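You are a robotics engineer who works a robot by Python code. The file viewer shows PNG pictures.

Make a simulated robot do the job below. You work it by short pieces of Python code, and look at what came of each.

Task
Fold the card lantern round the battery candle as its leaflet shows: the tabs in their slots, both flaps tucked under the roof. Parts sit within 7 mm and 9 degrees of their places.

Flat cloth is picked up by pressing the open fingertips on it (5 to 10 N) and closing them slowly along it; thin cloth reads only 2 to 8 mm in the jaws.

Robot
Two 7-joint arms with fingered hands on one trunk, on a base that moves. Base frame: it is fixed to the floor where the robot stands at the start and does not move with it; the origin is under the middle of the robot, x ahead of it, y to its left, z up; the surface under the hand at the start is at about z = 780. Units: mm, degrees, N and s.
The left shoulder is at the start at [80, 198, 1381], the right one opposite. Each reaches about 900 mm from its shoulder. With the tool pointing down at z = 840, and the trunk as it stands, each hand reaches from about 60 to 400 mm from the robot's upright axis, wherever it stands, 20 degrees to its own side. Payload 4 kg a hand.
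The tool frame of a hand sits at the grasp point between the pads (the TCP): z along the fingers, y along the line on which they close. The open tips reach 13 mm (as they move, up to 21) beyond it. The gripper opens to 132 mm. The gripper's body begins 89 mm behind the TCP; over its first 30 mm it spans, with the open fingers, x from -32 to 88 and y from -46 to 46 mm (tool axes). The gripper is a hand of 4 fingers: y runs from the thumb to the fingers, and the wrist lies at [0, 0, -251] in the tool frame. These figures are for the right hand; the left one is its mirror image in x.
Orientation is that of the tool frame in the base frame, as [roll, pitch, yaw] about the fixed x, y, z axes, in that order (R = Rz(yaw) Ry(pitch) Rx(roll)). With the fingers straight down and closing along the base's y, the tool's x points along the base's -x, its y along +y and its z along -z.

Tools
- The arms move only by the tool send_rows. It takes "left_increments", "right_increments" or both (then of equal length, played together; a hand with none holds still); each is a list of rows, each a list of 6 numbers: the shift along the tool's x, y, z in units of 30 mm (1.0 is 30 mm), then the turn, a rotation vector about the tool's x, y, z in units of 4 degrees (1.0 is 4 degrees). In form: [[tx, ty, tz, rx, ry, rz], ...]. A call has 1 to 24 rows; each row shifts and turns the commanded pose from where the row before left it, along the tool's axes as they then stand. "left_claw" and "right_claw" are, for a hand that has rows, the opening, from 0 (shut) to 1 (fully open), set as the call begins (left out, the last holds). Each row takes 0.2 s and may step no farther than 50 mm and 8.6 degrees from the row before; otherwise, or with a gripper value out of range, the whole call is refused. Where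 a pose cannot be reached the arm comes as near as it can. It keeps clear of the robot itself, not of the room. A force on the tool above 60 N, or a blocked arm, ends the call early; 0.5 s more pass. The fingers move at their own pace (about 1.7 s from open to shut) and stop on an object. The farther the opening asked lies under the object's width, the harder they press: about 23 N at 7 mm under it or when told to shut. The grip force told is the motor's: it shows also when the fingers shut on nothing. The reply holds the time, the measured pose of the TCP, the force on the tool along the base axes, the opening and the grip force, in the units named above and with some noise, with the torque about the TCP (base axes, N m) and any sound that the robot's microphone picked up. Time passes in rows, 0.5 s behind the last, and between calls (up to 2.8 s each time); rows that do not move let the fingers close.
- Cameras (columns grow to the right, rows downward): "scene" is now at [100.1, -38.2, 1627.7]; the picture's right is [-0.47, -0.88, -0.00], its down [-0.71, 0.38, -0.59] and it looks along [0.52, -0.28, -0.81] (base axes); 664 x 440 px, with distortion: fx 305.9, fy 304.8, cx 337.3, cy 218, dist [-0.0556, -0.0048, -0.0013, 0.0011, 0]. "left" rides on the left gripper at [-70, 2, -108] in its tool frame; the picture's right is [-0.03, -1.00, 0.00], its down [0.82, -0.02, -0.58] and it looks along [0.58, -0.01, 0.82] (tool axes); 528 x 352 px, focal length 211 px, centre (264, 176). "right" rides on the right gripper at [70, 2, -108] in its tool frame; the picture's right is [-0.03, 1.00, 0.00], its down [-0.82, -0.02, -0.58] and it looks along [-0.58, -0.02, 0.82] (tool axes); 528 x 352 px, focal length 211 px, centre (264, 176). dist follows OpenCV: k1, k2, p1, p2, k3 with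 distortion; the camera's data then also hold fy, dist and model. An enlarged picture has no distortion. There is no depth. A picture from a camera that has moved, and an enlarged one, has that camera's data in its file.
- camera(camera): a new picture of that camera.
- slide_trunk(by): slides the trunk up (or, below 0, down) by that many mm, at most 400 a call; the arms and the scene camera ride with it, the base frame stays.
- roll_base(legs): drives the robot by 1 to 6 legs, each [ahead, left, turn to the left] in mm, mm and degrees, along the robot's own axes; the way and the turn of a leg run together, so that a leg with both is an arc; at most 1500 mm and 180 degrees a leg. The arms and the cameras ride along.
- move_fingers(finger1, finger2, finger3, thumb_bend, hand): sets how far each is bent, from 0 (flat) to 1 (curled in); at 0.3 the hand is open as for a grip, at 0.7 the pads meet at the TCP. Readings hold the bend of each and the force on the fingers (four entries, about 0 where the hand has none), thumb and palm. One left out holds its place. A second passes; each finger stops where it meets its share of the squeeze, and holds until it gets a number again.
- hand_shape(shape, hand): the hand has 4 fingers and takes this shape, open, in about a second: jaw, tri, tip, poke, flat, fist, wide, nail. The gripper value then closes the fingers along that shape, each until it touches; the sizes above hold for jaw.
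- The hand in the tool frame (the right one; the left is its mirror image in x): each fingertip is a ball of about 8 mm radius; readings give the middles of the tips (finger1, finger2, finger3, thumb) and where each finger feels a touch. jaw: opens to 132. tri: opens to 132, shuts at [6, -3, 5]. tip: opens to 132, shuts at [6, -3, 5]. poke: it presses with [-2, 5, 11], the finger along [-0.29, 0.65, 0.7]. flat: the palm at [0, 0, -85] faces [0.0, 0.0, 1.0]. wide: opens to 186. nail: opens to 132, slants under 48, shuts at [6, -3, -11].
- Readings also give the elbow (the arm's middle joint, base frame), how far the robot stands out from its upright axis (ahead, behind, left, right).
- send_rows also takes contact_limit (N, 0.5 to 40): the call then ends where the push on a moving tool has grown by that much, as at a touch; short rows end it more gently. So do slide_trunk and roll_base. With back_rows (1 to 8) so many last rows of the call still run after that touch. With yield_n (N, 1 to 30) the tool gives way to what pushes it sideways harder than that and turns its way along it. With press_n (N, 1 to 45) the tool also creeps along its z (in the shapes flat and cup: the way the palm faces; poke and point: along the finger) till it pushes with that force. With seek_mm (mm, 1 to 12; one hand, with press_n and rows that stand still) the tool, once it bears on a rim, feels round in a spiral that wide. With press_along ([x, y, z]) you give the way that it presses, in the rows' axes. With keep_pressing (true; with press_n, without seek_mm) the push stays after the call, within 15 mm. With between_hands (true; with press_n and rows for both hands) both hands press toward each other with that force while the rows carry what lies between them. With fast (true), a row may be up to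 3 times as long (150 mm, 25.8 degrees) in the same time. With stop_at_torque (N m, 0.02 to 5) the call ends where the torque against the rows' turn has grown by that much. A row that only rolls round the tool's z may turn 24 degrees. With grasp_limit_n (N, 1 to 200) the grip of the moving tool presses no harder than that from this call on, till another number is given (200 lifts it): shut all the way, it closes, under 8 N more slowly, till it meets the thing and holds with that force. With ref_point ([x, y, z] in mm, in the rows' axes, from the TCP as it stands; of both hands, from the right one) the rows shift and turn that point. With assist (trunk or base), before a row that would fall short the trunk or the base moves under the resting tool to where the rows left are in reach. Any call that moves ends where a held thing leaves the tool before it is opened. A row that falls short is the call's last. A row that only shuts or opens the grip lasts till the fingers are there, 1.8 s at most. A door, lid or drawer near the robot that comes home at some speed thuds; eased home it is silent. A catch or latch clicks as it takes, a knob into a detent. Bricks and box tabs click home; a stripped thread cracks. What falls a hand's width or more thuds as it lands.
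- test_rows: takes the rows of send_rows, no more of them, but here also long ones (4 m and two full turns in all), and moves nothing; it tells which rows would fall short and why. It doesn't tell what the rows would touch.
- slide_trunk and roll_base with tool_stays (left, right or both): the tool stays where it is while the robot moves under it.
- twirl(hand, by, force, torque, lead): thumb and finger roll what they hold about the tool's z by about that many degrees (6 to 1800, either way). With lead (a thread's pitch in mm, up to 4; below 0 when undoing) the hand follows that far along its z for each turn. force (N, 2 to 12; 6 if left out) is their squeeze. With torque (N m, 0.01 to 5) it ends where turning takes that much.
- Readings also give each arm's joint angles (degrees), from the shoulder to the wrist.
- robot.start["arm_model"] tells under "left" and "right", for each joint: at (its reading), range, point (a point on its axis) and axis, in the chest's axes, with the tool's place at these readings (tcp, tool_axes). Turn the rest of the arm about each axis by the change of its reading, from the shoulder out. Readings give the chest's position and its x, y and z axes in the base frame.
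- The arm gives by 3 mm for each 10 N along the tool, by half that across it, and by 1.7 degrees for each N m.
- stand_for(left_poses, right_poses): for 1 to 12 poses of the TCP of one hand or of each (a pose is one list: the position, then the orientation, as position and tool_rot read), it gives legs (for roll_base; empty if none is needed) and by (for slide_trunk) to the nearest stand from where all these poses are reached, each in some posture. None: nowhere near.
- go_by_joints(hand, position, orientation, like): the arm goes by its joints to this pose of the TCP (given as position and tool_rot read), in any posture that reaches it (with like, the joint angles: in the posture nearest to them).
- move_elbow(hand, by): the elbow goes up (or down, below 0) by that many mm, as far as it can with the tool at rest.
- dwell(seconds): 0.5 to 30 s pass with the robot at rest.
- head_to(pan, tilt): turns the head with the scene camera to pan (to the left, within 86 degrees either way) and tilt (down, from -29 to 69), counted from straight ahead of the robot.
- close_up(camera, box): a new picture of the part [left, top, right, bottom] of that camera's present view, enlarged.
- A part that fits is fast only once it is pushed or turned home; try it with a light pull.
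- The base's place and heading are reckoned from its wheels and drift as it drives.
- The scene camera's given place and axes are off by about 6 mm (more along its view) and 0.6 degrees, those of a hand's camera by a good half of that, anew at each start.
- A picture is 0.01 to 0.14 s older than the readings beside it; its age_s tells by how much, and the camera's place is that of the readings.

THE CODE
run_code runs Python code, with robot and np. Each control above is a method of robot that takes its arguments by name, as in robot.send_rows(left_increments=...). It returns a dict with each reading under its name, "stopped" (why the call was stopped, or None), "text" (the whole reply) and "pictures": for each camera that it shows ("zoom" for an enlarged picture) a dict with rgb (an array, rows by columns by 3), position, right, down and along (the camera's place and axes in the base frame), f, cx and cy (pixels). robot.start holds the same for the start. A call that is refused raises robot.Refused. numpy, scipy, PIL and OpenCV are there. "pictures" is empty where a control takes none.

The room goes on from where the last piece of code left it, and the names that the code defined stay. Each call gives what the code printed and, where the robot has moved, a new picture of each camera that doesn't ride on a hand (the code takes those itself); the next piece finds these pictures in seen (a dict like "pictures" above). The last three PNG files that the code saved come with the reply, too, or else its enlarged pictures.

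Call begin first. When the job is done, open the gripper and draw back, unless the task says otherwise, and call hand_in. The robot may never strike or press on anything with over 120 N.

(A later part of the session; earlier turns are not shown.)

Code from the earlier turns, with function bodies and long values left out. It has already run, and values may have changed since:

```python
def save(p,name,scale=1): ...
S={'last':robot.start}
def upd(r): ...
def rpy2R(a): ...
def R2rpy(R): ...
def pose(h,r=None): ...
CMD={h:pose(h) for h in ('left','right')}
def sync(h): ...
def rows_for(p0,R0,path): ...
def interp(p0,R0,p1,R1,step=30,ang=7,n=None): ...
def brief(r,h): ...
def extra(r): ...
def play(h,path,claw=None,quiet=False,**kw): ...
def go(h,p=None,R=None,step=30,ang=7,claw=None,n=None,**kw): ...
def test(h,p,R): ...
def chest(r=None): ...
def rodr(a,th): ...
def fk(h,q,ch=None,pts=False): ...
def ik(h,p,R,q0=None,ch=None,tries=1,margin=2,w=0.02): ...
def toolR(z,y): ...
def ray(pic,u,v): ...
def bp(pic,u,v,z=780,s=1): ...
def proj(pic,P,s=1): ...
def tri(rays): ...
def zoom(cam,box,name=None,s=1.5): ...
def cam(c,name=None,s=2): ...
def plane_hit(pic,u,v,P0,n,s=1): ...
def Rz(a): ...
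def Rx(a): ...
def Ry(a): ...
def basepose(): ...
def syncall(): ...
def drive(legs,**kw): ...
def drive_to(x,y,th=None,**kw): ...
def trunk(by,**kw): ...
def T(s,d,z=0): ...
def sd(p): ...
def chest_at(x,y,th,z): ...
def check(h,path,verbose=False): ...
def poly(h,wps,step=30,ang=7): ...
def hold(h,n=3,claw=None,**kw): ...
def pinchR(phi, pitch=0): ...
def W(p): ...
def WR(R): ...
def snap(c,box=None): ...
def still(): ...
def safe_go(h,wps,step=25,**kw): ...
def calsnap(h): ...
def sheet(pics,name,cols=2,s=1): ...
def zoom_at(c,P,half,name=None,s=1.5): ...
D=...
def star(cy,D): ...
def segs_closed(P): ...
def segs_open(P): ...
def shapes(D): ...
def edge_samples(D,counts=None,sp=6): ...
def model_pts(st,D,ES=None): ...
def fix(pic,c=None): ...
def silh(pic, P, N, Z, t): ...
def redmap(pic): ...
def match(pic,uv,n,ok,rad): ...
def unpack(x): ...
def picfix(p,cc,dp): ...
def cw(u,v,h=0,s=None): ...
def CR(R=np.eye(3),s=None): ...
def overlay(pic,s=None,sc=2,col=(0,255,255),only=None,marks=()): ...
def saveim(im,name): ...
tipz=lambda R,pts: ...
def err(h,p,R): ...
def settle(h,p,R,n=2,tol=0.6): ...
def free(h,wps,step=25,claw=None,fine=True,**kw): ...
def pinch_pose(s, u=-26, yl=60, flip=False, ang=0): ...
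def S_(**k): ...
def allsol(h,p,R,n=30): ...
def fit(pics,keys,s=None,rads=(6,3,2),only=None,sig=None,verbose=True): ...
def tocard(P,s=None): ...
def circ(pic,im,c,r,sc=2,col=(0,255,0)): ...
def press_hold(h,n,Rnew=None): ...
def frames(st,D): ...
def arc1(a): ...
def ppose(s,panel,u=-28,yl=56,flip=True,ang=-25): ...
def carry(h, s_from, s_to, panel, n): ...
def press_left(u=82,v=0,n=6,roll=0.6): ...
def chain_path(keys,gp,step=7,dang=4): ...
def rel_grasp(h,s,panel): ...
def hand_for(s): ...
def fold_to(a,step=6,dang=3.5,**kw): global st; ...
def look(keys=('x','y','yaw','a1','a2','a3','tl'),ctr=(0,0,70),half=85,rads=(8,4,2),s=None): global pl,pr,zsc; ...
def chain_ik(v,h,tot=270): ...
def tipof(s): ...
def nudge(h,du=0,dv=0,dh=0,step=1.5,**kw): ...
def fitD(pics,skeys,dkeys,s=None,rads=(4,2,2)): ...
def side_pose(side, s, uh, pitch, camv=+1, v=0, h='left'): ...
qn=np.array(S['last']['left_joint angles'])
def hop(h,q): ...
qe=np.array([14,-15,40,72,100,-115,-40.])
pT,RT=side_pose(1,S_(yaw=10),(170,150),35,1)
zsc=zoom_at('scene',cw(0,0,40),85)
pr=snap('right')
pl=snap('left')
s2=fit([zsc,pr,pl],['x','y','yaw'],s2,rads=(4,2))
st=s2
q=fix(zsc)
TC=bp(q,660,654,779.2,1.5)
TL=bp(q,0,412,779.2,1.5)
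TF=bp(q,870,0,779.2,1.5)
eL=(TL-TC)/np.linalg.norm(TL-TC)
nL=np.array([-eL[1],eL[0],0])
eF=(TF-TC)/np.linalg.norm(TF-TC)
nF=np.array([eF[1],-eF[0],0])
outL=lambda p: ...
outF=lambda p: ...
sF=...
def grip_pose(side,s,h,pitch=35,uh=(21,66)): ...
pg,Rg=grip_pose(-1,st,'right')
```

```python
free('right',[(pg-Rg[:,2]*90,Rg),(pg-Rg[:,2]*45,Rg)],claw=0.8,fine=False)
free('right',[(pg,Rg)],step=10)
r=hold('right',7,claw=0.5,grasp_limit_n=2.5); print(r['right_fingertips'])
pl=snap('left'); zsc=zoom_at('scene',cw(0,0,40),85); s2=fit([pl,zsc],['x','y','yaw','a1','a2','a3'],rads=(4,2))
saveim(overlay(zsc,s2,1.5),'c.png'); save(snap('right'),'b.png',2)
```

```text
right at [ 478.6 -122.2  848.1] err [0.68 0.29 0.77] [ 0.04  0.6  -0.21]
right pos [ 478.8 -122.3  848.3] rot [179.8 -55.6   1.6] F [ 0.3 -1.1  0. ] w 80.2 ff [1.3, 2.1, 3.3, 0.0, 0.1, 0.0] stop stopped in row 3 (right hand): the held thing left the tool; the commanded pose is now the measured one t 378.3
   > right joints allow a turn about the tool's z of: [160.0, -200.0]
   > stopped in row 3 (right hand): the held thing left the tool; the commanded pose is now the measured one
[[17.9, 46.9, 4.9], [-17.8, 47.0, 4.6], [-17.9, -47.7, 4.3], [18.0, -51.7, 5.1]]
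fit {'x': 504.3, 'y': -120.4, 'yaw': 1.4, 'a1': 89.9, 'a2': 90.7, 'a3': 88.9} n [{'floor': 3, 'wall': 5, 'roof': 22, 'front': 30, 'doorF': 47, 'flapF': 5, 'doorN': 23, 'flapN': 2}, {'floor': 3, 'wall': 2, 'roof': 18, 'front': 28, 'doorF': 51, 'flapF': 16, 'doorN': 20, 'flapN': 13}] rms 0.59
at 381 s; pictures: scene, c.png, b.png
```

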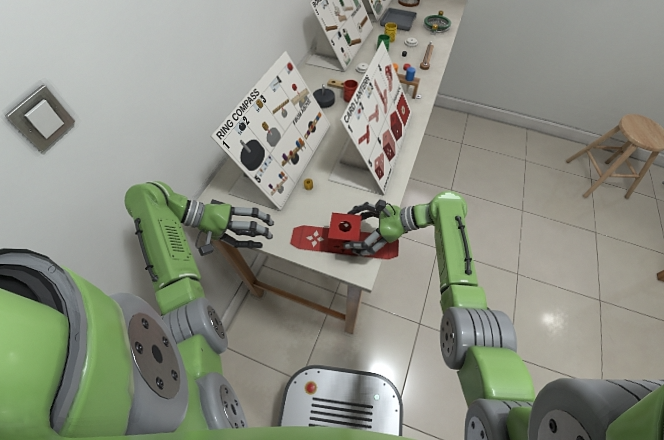

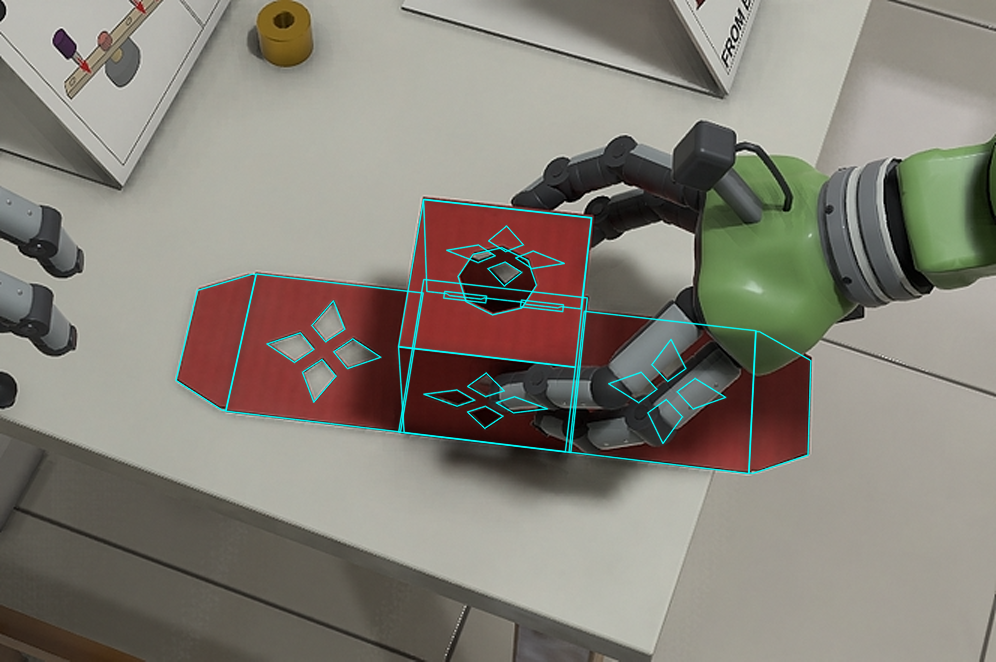

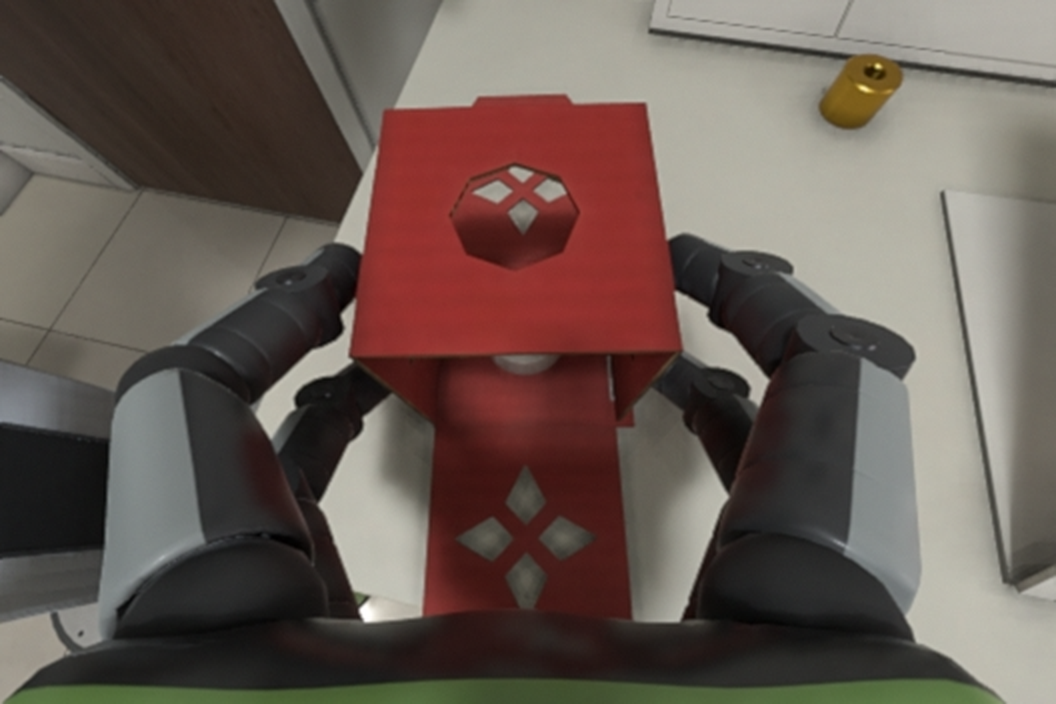

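```python
sync('right')
r=hold('right',6,claw=0.45,grasp_limit_n=2.5); print(r['right_fingertips'])
st.update({k:s2[k] for k in ('x','y','yaw')})
if not r['stopped'] and min(np.array(r['right_finger forces'])[[0,1,2,4]])>0.5:
    sF=S_(x=501,y=-58,yaw=22)
    path=carry('right',st,sF,'floor',24); path=[(p+[0,0,0.5],R) for p,R in path]
    r=play('right',path); st=sF
    s2=look(keys=('x','y','yaw','a1','a2','a3'),ctr=(0,0,40),half=85)
```

```text
right pos [ 478.8 -122.3  848.3] rot [179.9 -55.6   1.6] F [-0.5  0.2  0.3] w 80.1 ff [1.3, 1.9, 3.3, 0.0, 0.1, 0.0] stop None t 389.2
   > right joints allow a turn about the tool's z of: [160.0, -200.0]
[[18.1, 45.9, 5.2], [-18.1, 46.5, 5.0], [-17.9, -47.7, 4.3], [18.0, -51.7, 5.1]]
at 389 s; pictures: scene
```

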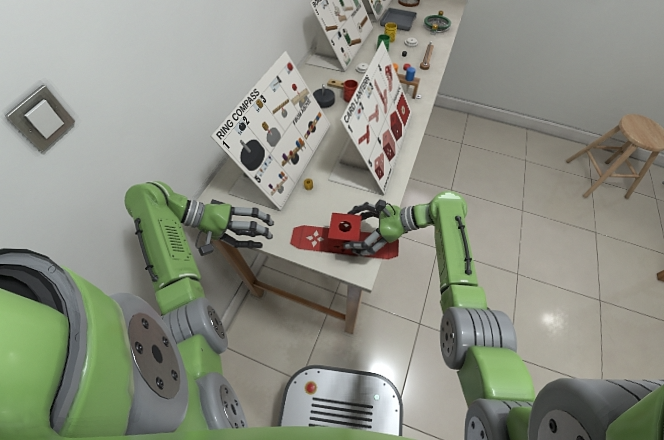

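```python
r=hold('right',4,claw=0.7)
r=hold('right',7,claw=0.45,grasp_limit_n=3.5); print(r['right_fingertips'])
```

```text
right pos [ 478.8 -122.3  848.3] rot [179.8 -55.6   1.6] F [0.2 0.6 0.8] w 92.3 ff [0.0, 0.0, 0.0, 0.0, 0.0, 0.0] stop None t 393.0
   > right joints allow a turn about the tool's z of: [160.0, -200.0]
right pos [ 478.8 -122.3  848.2] rot [179.8 -55.6   1.6] F [-0.4 -1.6 -0.6] w 80.1 ff [1.7, 2.1, 3.2, 0.0, 0.8, 0.0] stop None t 395.0
   > right joints allow a turn about the tool's z of: [160.0, -200.0]
[[18.0, 46.4, 4.7], [-18.3, 47.1, 5.2], [-17.9, -48.3, 5.4], [17.7, -49.2, 5.8]]
at 395 s; pictures: scene
```

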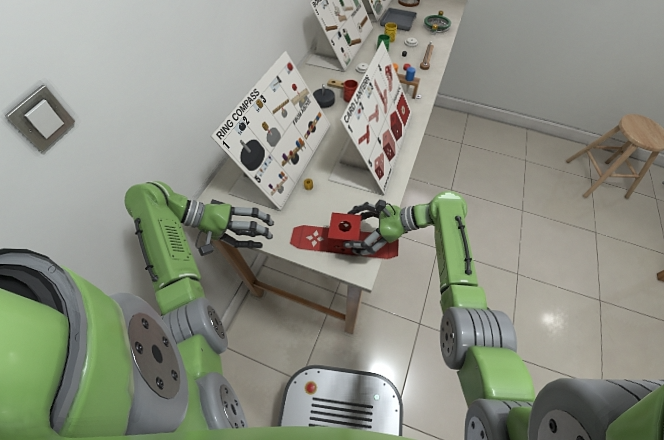

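```python
sync('right')
sF=S_(x=501,y=-58,yaw=22)
path=carry('right',st,sF,'floor',24); path=[(p+[0,0,0.5],R) for p,R in path]
r=play('right',path); st=sF
s2=look(keys=('x','y','yaw','a1','a2','a3'),ctr=(0,0,40),half=85)
```

```text
right pos [477.3 -68.4 849.9] rot [179.9 -55.5  22.1] F [-0.7  0.1  0.6] w 80.1 ff [1.7, 2.1, 3.0, 0.1, 0.8, 0.1] stop None t 400.3
   > right joints allow a turn about the tool's z of: [160.0, -210.0]
fit {'x': 501.3, 'y': -59.4, 'yaw': 21.9, 'a1': 89.4, 'a2': 91.0, 'a3': 89.6} n [{'floor': 15, 'wall': 18, 'roof': 28, 'front': 18, 'doorF': 50, 'flapF': 13, 'doorN': 26}, {'floor': 3, 'wall': 7, 'roof': 2, 'front': 5, 'doorF': 12, 'flapF': 6, 'doorN': 42}, {'floor': 3, 'wall': 4, 'roof': 13, 'front': 23, 'doorF': 48, 'flapF': 16, 'doorN': 16, 'flapN': 8}] rms 0.77
at 400 s; pictures: scene, a.png, b.png, c.png
```

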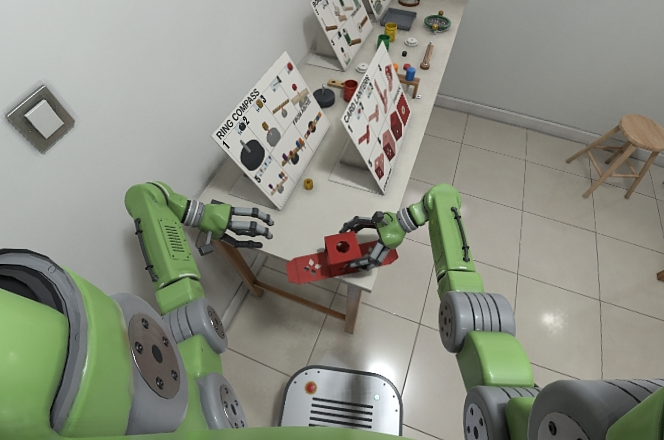

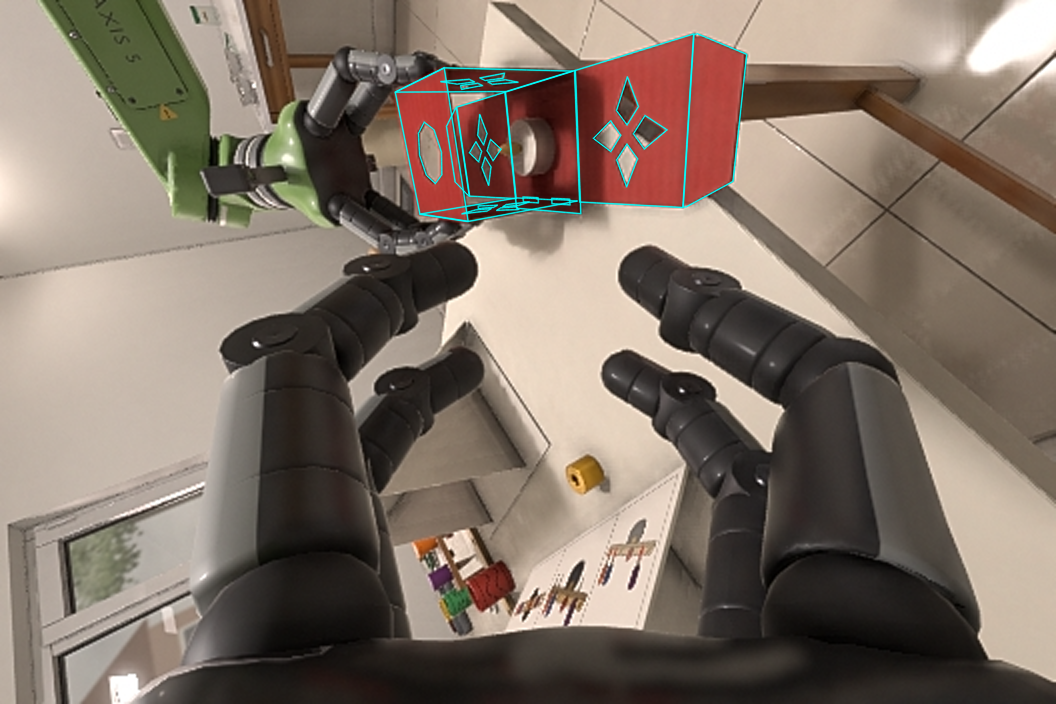

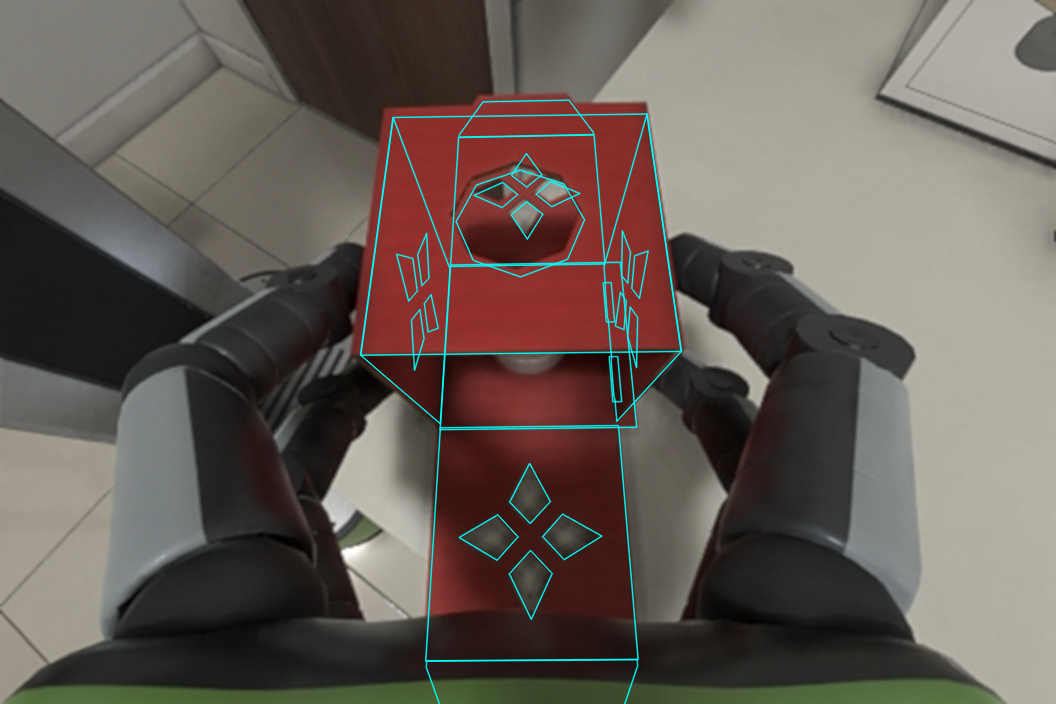

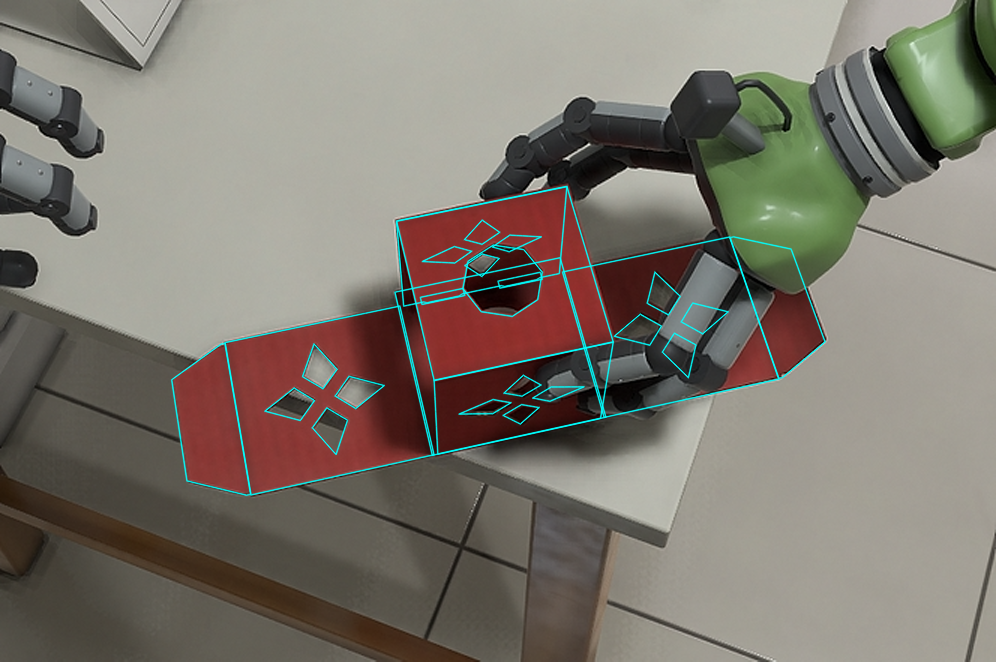

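```python
r=nudge('right',0,0,-1.8,step=0.6,contact_limit=1.5)
st.update({k:s2[k] for k in ('x','y','yaw')})
def dirv(a): return np.array([-np.cos(np.radians(180-a))*1.0*(-1),np.sin(np.radians(a))]) if False else np.array([np.cos(np.radians(a)),np.sin(np.radians(a))])
def crease(th): return np.array([D['dh'],0])+D['Hd']*dirv(th)
def on_flap(th,f,d,off=8.8): return crease(th)+d*dirv(th+f)+off*dirv(th+f-90)
def B_pose(side,B,pitch,g,h,s=None): return side_pose(side,s or st,np.array(B)+g/2*dirv(90+pitch),pitch,1,h=h)
def A_pose(side,A,pitch,g,h,s=None): return side_pose(side,s or st,np.array(A)-g/2*dirv(90+pitch),pitch,1,h=h)
g=56
wps=[B_pose(1,(185,70),42,g,'left'),B_pose(1,(178,-15),40,g,'left'),B_pose(1,(147,-15),38,g,'left')]
sync('left'); path=poly('left',wps,step=25); w,qs=check('left',path); print(w,[q.round(0) for q in qs[::3]])
arc=[B_pose(1,on_flap(th,0,18-12*th/88),38,g,'left') for th in np.arange(0,88.1,8)]
print(robot.test_rows(left_increments=rows_for(*CMD['left'],wps+arc))['text'])
```

```text
right pos [477.8 -69.5 847.8] rot [180.  -55.5  22.1] F [-0.6 -0.8  0.8] w 79.4 ff [1.6, 2.2, 3.0, 0.1, 0.9, 0.0] stop stopped in row 3 (right hand): the force on the tool changed by as much as was asked; the commanded pose now lies on the row's line, as far along as the tool got t 401.7
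   > right joints allow a turn about the tool's z of: [160.0, -200.0]
   > stopped in row 3 (right hand): the force on the tool changed by as much as was asked; the commanded pose now lies on the row's line, as far along as the tool got
0.0040923362196047045 [array([  37.,  -18.,   56.,   59.,  116., -152.,  -37.]), array([  36.,  -30.,   49.,   78.,   99., -135.,  -45.]), array([  36.,  -24.,   38.,   73.,   91., -124.,  -59.]), array([  32.,  -22.,   33.,   71.,   89., -115.,  -65.])]
every row is in reach
left fingertips at the last pose, as now bent (base frame): [[513.0, -35.0, 917.0], [527.0, -69.0, 916.0], [558.0, -56.0, 873.0], [545.0, -23.0, 873.0]]
at 402 s; pictures: scene
```

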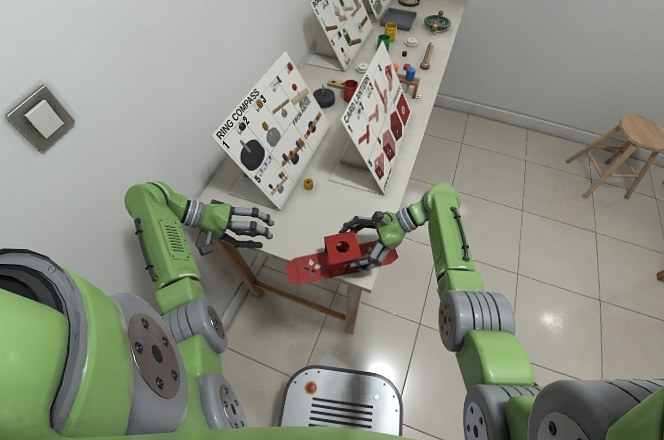

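```python
free('left',wps[:2],step=20)
st=fit([snap('left'),zoom_at('scene',cw(0,0,40),85)],['x','y','yaw'],rads=(4,2))
free('left',[B_pose(1,(147,-15),38,g,'left')],step=8,contact_limit=3)
s2=look(keys=('x','y','yaw','dF','fF'),ctr=(60,0,40),half=85)
```

```text
left at [652.3   1.7 789.7] err [ 1.08 -0.05 -0.04] [0.2  0.3  0.07]
fit {'x': 501.1, 'y': -58.9, 'yaw': 22.2} n [{'wall': 15, 'front': 21, 'doorF': 20, 'flapF': 10, 'doorN': 17, 'flapN': 12}, {'floor': 2, 'wall': 4, 'roof': 14, 'front': 21, 'doorF': 49, 'flapF': 9, 'doorN': 19, 'flapN': 8}] rms 0.71
left at [624.2  -8.1 790.3] err [ 0.67 -0.18 -0.16] [ 0.   -0.    0.05]
fit {'x': 501.6, 'y': -58.9, 'yaw': 22.5, 'dF': 0.9, 'fF': -1.0} n [{'floor': 3, 'wall': 14, 'roof': 9, 'front': 12, 'doorF': 27, 'flapF': 9, 'doorN': 19, 'flapN': 13}, {'floor': 3, 'wall': 5, 'roof': 11, 'front': 5, 'doorF': 16, 'flapF': 6, 'doorN': 45}, {'floor': 3, 'wall': 5, 'roof': 14, 'front': 20, 'doorF': 44, 'flapF': 7, 'doorN': 20, 'flapN': 8}] rms 0.84
at 408 s; pictures: scene, a.png, b.png, c.png
```

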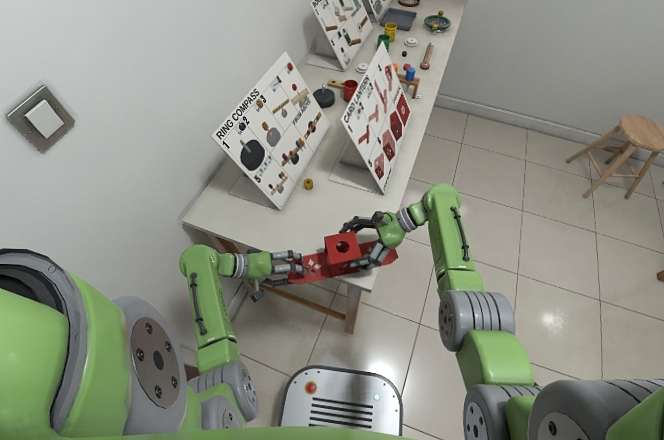

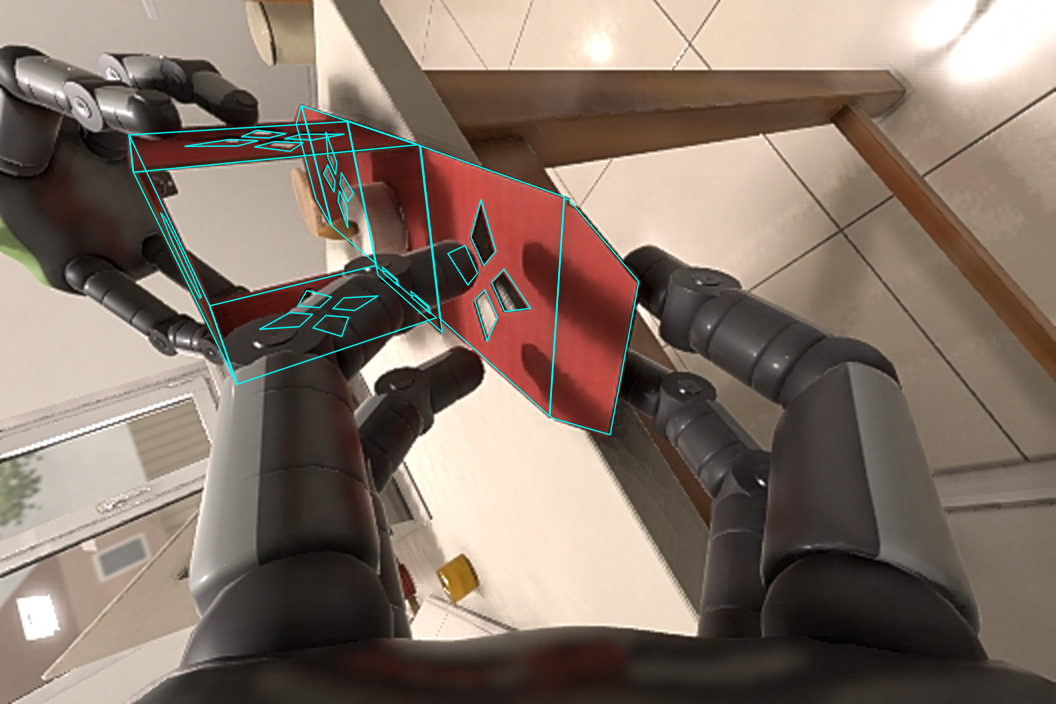

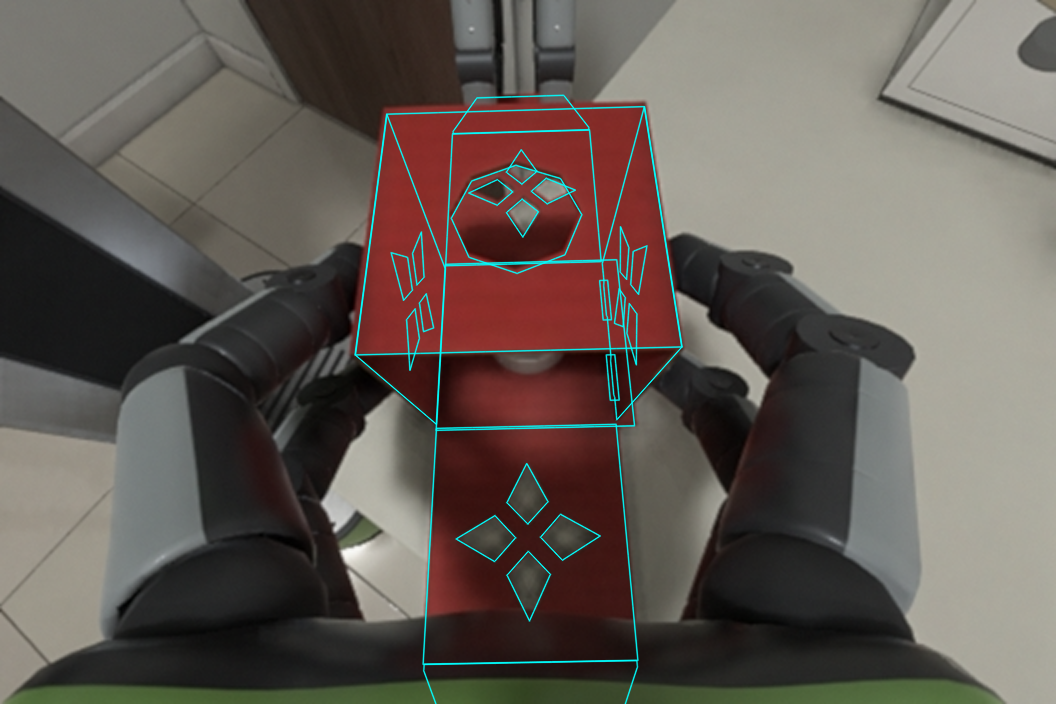

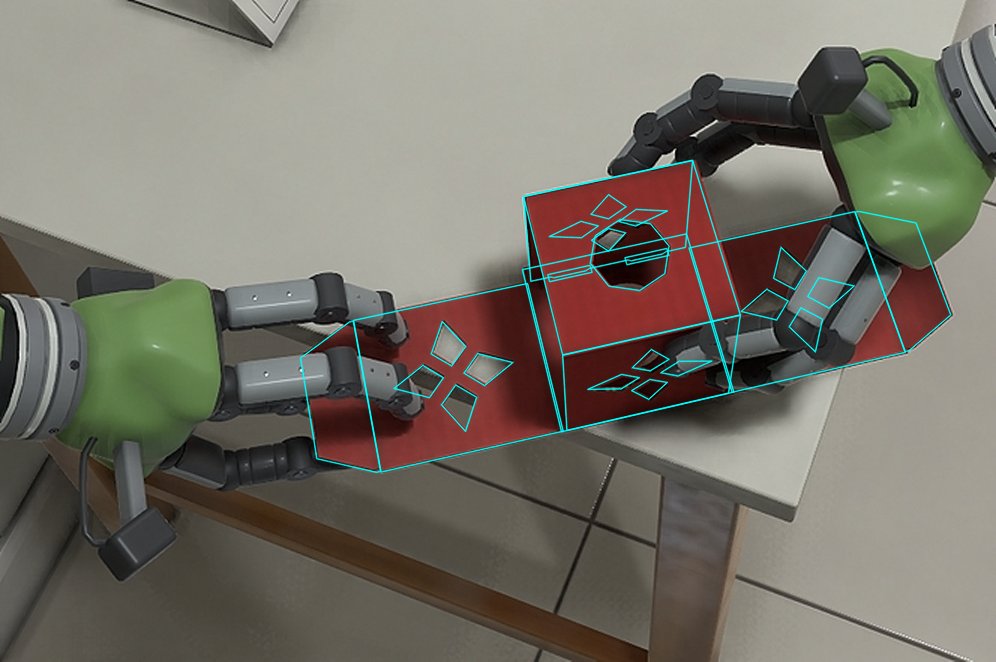

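```python
st.update({k:s2[k] for k in ('x','y','yaw')})
sync('left')
arc=[B_pose(1,on_flap(th,0,18-11*th/88),38,g,'left') for th in np.arange(-1,86.1,3)]
r=play('left',arc); brief(r,'right')
s2=look(keys=('x','y','yaw','dF','fF'),ctr=(40,0,60),half=75,s=S_(dF=85,fF=5))
```

```text
left pos [540.2 -42.2 900.5] rot [128.    0.1 -67.3] F [-0.7  0.9 -0.6] w 40.8 ff [0.0, 0.1, 0.1, 0.0, 0.2, 0.0] stop None t 414.7
   > left joints allow a turn about the tool's z of: [130.0, -100.0]
right pos [477.3 -69.5 847.9] rot [180.  -55.5  22.1] F [ 0.7 -0.5  0.4] w 79.4 ff [1.8, 2.3, 3.0, 0.1, 0.7, 0.1] stop None t 414.7
fit {'x': 501.8, 'y': -59.0, 'yaw': 22.4, 'dF': 86.3, 'fF': -2.4} n [{'wall': 4, 'roof': 18, 'front': 4, 'doorF': 3, 'flapF': 6, 'doorN': 12}, {'floor': 3, 'wall': 8, 'roof': 5, 'front': 5, 'doorF': 7, 'flapF': 4, 'doorN': 46}, {'floor': 1, 'wall': 7, 'roof': 11, 'front': 8, 'doorF': 5, 'flapF': 1, 'doorN': 17, 'flapN': 8}] rms 0.83
at 415 s; pictures: scene, a.png, b.png, c.png
```

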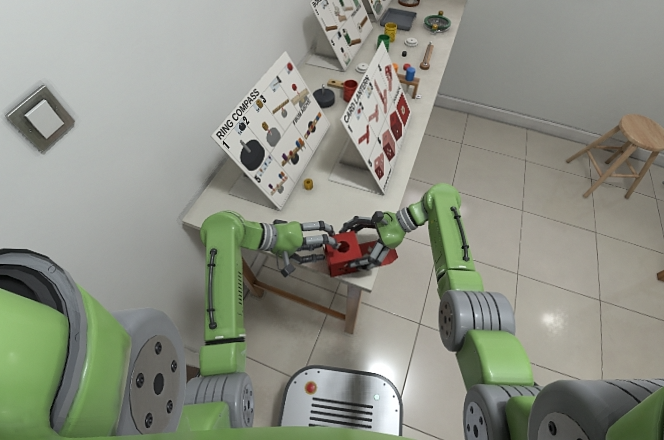

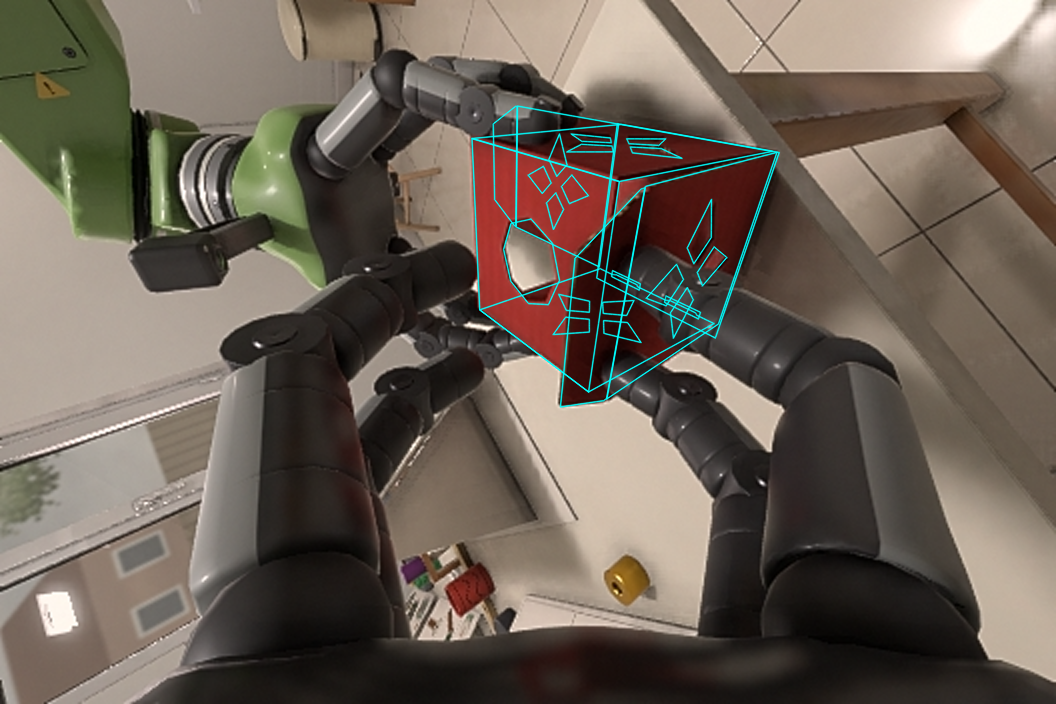

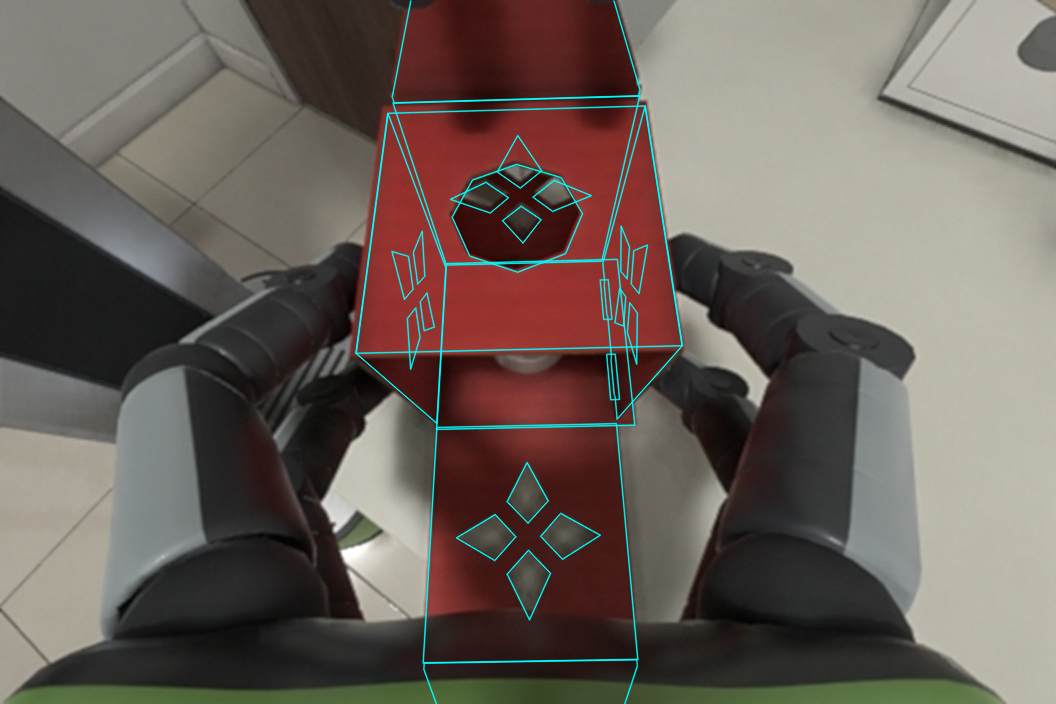

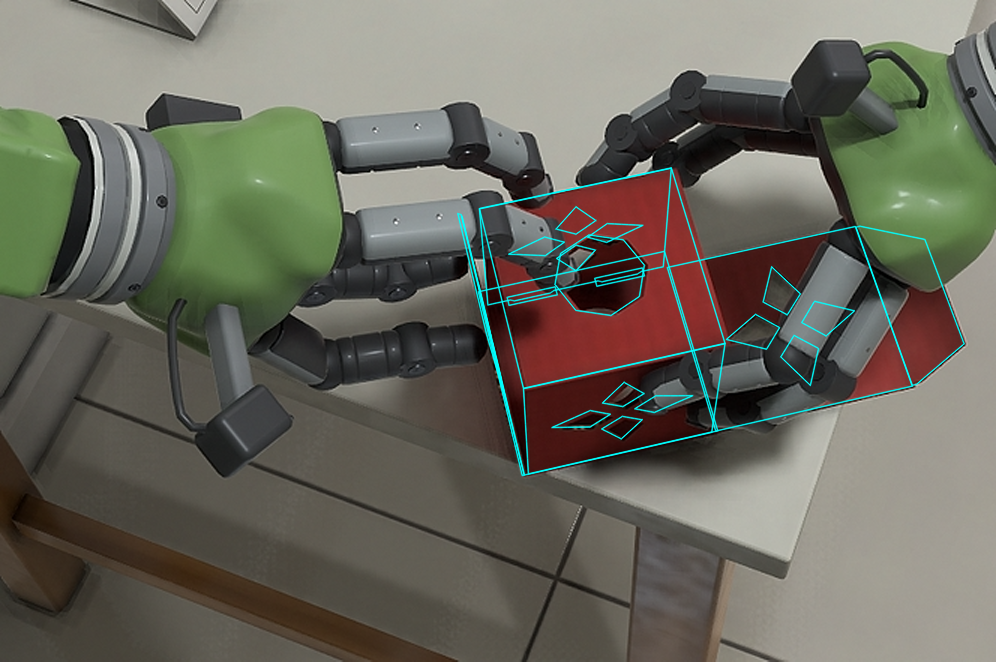

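```python
sync('left')
arc=[B_pose(1,on_flap(th,0,8),38,g,'left') for th in np.arange(83,54,-4)]
play('left',arc,quiet=True)
free('left',[B_pose(1,(158,78),36,g,'left')],step=12,fine=False)
hold('left',4,claw=18/132)
g=34
print(S['last']['left_fingertips'])
s2=look(keys=('x','y','yaw','dF','fF'),ctr=(60,0,60),half=75,s=S_(dF=57,fF=2),rads=(10,5,2))
for A,pt in (((122,92),15),((115,92),10),((100,97),8),((70,108),8)):
    print(A,ik('left',*A_pose(1,A,pt,g,'left')))
```

```text
left pos [634.2  -4.  882.4] rot [126.3  -0.1 -67.7] F [ 0.  -0.4  0.6] w 17.2 ff [0.0, 0.0, 0.1, 0.0, 0.0, 0.0] stop None t 419.9
   > left joints allow a turn about the tool's z of: [130.0, -110.0]
[[-17.8, 15.9, 5.3], [18.1, 17.0, 4.4], [18.0, -17.5, 5.2], [-17.9, -16.9, 5.1]]
fit {'x': 501.4, 'y': -58.9, 'yaw': 22.4, 'dF': 51.9, 'fF': -3.3} n [{'floor': 2, 'wall': 5, 'roof': 29, 'front': 10, 'doorF': 14, 'flapF': 10, 'doorN': 39, 'flapN': 4}, {'floor': 3, 'wall': 4, 'roof': 4, 'front': 5, 'doorF': 8, 'flapF': 2, 'doorN': 37}, {'floor': 2, 'wall': 4, 'roof': 15, 'front': 19, 'doorF': 36, 'flapF': 16, 'doorN': 18, 'flapN': 1}] rms 0.86
(122, 92) (array([  39.23,  -20.36,   36.07,   61.69,  118.18, -130.6 ,  -60.  ]), np.float64(0.006330851405422595))
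(115, 92) (array([  38.6 ,  -17.8 ,   33.25,   58.07,  122.22, -130.39,  -62.61]), np.float64(0.008122536640053694))
(100, 97) (array([  36.08,  -17.99,   32.64,   58.26,  122.92, -127.35,  -64.16]), np.float64(0.008225782795820948))
(70, 108) (array([  30.54,  -20.5 ,   33.75,   61.77,  120.42, -119.76,  -65.56]), np.float64(0.007196429684709879))
at 420 s; pictures: scene, a.png, b.png, c.png
```

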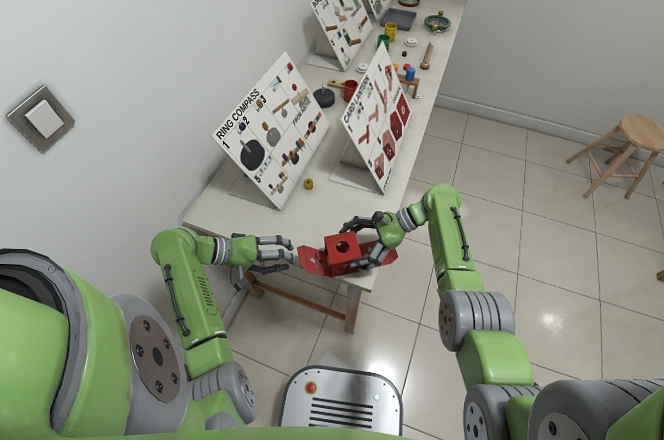

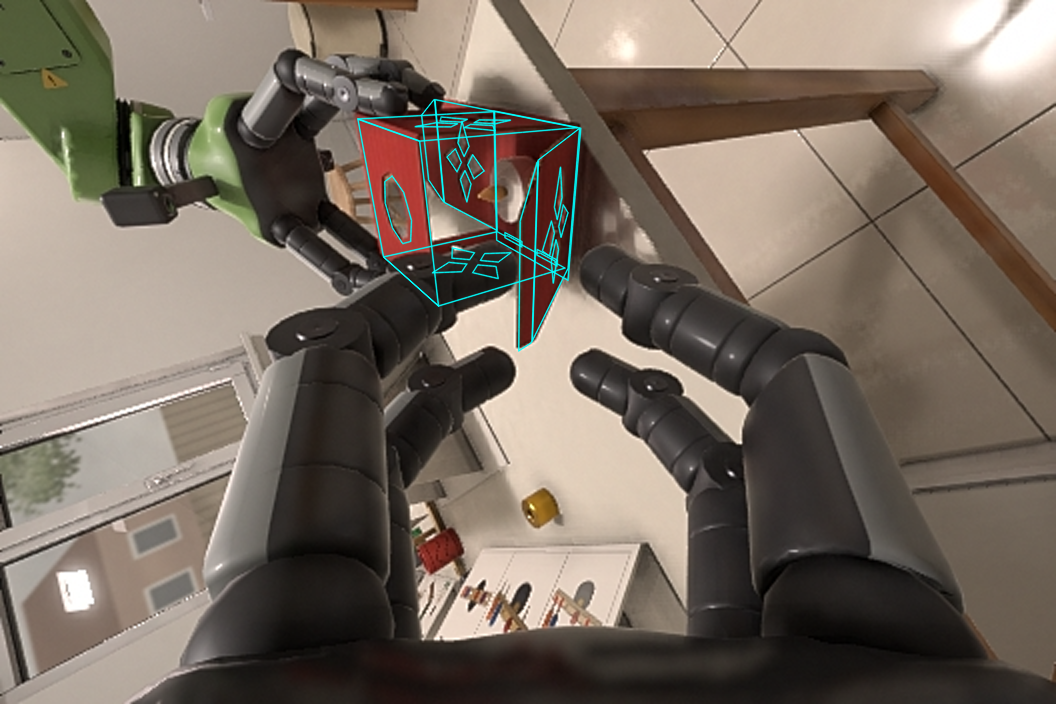

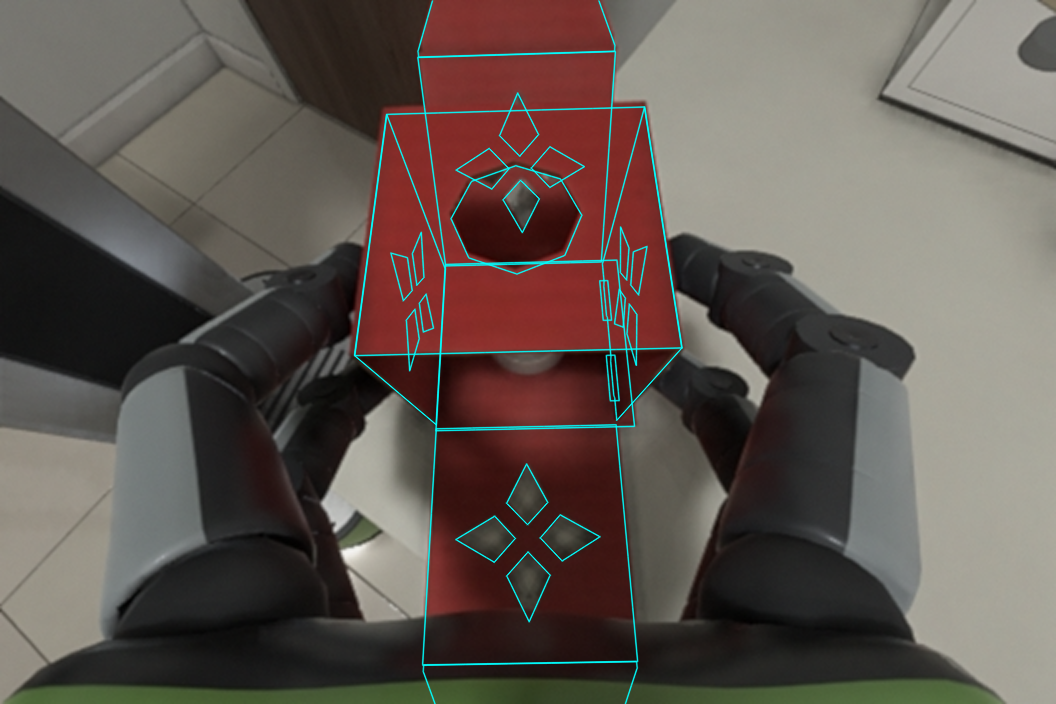

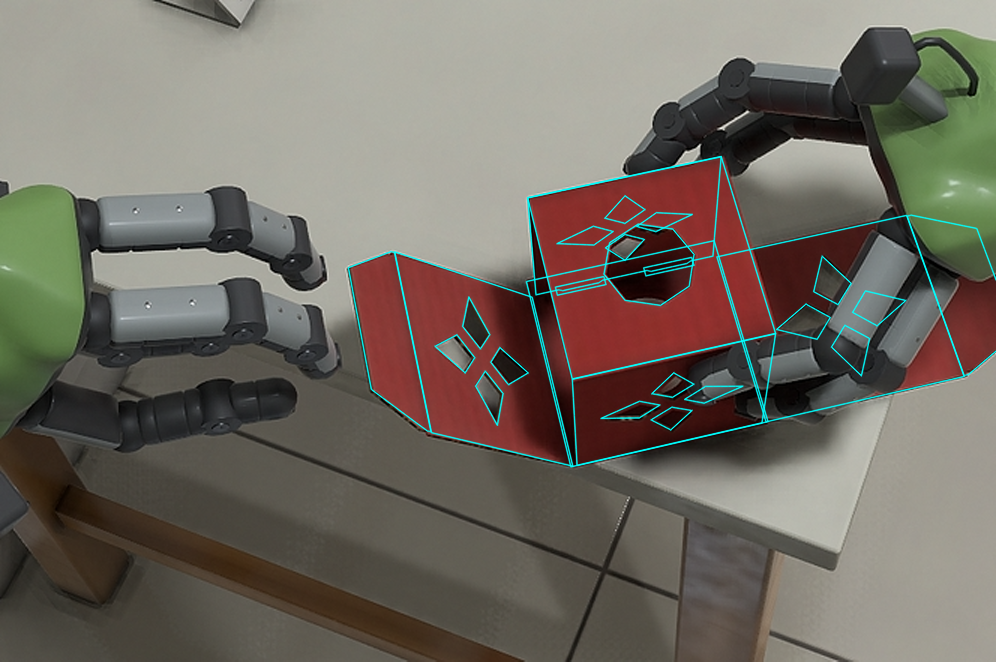

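```python
def seg_dist(p,a,b):
    t=np.clip((p-a)@(b-a)/((b-a)@(b-a)),0,1); return np.linalg.norm(p-a-t*(b-a))
E=np.array([39.9,90.8])
def cage(th,f,d,gap=2.5,pmin=5):
    A=on_flap(th,f,d); n=dirv(th-90)   # outward normal of the door
    need=8.8+gap-(A-crease(th))@n; a=np.degrees(np.arcsin(np.clip(need/g,-1,1)))  # angle of the B-A line to the door
    return A,max(pmin,a-(90-th))
def plan(keys,d0,pt0=None,dang=3):
    out=[]; d=d0; prev=None
    for a,b in zip(keys[:-1],keys[1:]):
        n=max(1,int(max(abs(b[0]-a[0])/1.5,abs(b[1]-a[1])/dang)))
        for i in range(0 if not out else 1,n+1):
            th,f=np.array(a)+(np.array(b)-np.array(a))*i/n; A,pt=cage(th,f,d)
            if prev: d-=8*np.radians((th+f-prev[0])-(pt-prev[1])); A,_=cage(th,f,d)
            prev=(th+f,pt); out.append(dict(th=th,f=f,d=d,A=A,pt=pt))
    return out
K=[(84,0),(85,20),(84,45),(81,65),(76,82),(70,92),(67,104),(68,112),(74,112),(78,110)]
PLN=plan(K,22)
for p in PLN[::4]+[PLN[-1]]:
    C=crease(p['th']); tip=C+D['fl']*dirv(p['th']+p['f']); print(round(p['th']),round(p['f']),'d',round(p['d'],1),'A',p['A'].round(1),'pitch',round(p['pt']),'tip',tip.round(1),'flap-E',round(seg_dist(E,C,tip)-.8,1),'A-E',round(np.linalg.norm(p['A']-E)-8,1))
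free('left',[A_pose(1,on_flap(45,0,22,18),15,g,'left')],step=10)
arc=[A_pose(1,on_flap(th,0,22),np.interp(th,[42,60],[12,5]),g,'left') for th in np.arange(42,84.1,3)]
r=play('left',arc)
seg=[p for p in PLN if p['f']<=45.1]
r=play('left',[A_pose(1,p['A'],p['pt'],g,'left') for p in seg]); print(seg[-1])
s2=look(keys=('x','y','yaw','dF','fF'),ctr=(45,0,80),half=55,s=S_(dF=85,fF=42),rads=(8,4,2))
```

```text
84 0 d 22 A [ 61.9 108.2] pitch 5 tip [ 53.8 115.3] flap-E 10.5 A-E 20.1
85 13 d 20.4 A [ 55.7 108.7] pitch 7 tip [ 45.9 115.2] flap-E 8.6 A-E 15.9
85 26 d 19.7 A [ 50.9 108.9] pitch 16 tip [ 39.6 113.7] flap-E 7.1 A-E 13.2
84 39 d 19.1 A [ 47.5 108.1] pitch 23 tip [ 35.1 110.9] flap-E 6.1 A-E 10.9
83 52 d 18.4 A [ 45.7 106.3] pitch 30 tip [ 32.6 107.1] flap-E 5.4 A-E 8.6
81 65 d 17.6 A [ 45.8 103.7] pitch 35 tip [ 32.  102.4] flap-E 4.4 A-E 6.2
77 79 d 16.5 A [ 50.1 100.3] pitch 37 tip [35.7 97.1] flap-E 3.2 A-E 5.9
72 90 d 15.2 A [58.  96.4] pitch 33 tip [42.9 92.3] flap-E 2.5 A-E 11.0
68 101 d 13.6 A [63.3 92.5] pitch 30 tip [47.2 86.7] flap-E 7.6 A-E 15.4
70 112 d 11.6 A [60.5 90.6] pitch 28 tip [44.2 81.4] flap-E 9.5 A-E 12.6
76 111 d 11.7 A [50.3 92.4] pitch 34 tip [34.9 81.7] flap-E 7.7 A-E 2.5
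78 110 d 11.8 A [47.  92.9] pitch 36 tip [32.  81.9] flap-E 7.0 A-E -0.6
left at [632.8  -5.  830.8] err [-0.74  0.14 -1.08] [0.02 0.22 0.09]
left pos [564.9 -33.3 870.5] rot [ 94.8  -0.1 -67.3] F [-0.1 -0.1 -1. ] w 17.1 ff [0.1, 0.0, 0.0, 0.1, 0.0, 0.0] stop None t 426.3
   > left joints allow a turn about the tool's z of: [100.0, -260.0]
left pos [556.7 -36.4 875. ] rot [116.7   0.  -67.3] F [0.8 0.7 0. ] w 17.4 ff [1.2, 0.3, 0.1, 0.0, 0.1, 0.1] stop None t 429.6
   > left joints allow a turn about the tool's z of: [120.0, -170.0]
{'th': np.float64(84.0), 'f': np.float64(45.0), 'd': np.float64(18.775796124871775), 'A': array([ 45.89, 107.35]), 'pt': np.float64(26.908340708178493)}
fit {'x': 501.6, 'y': -59.2, 'yaw': 22.4, 'dF': 91.5, 'fF': 0.7} n [{'wall': 2, 'roof': 6, 'front': 6, 'doorF': 9, 'flapF': 1, 'doorN': 10, 'flapN': 1}, {'floor': 3, 'wall': 5, 'roof': 6, 'front': 5, 'doorF': 12, 'flapF': 10, 'doorN': 44}, {'floor': 2, 'wall': 8, 'roof': 13, 'front': 12, 'doorF': 8, 'flapF': 11, 'doorN': 13}] rms 0.98
at 430 s; pictures: scene, a.png, b.png, c.png
```

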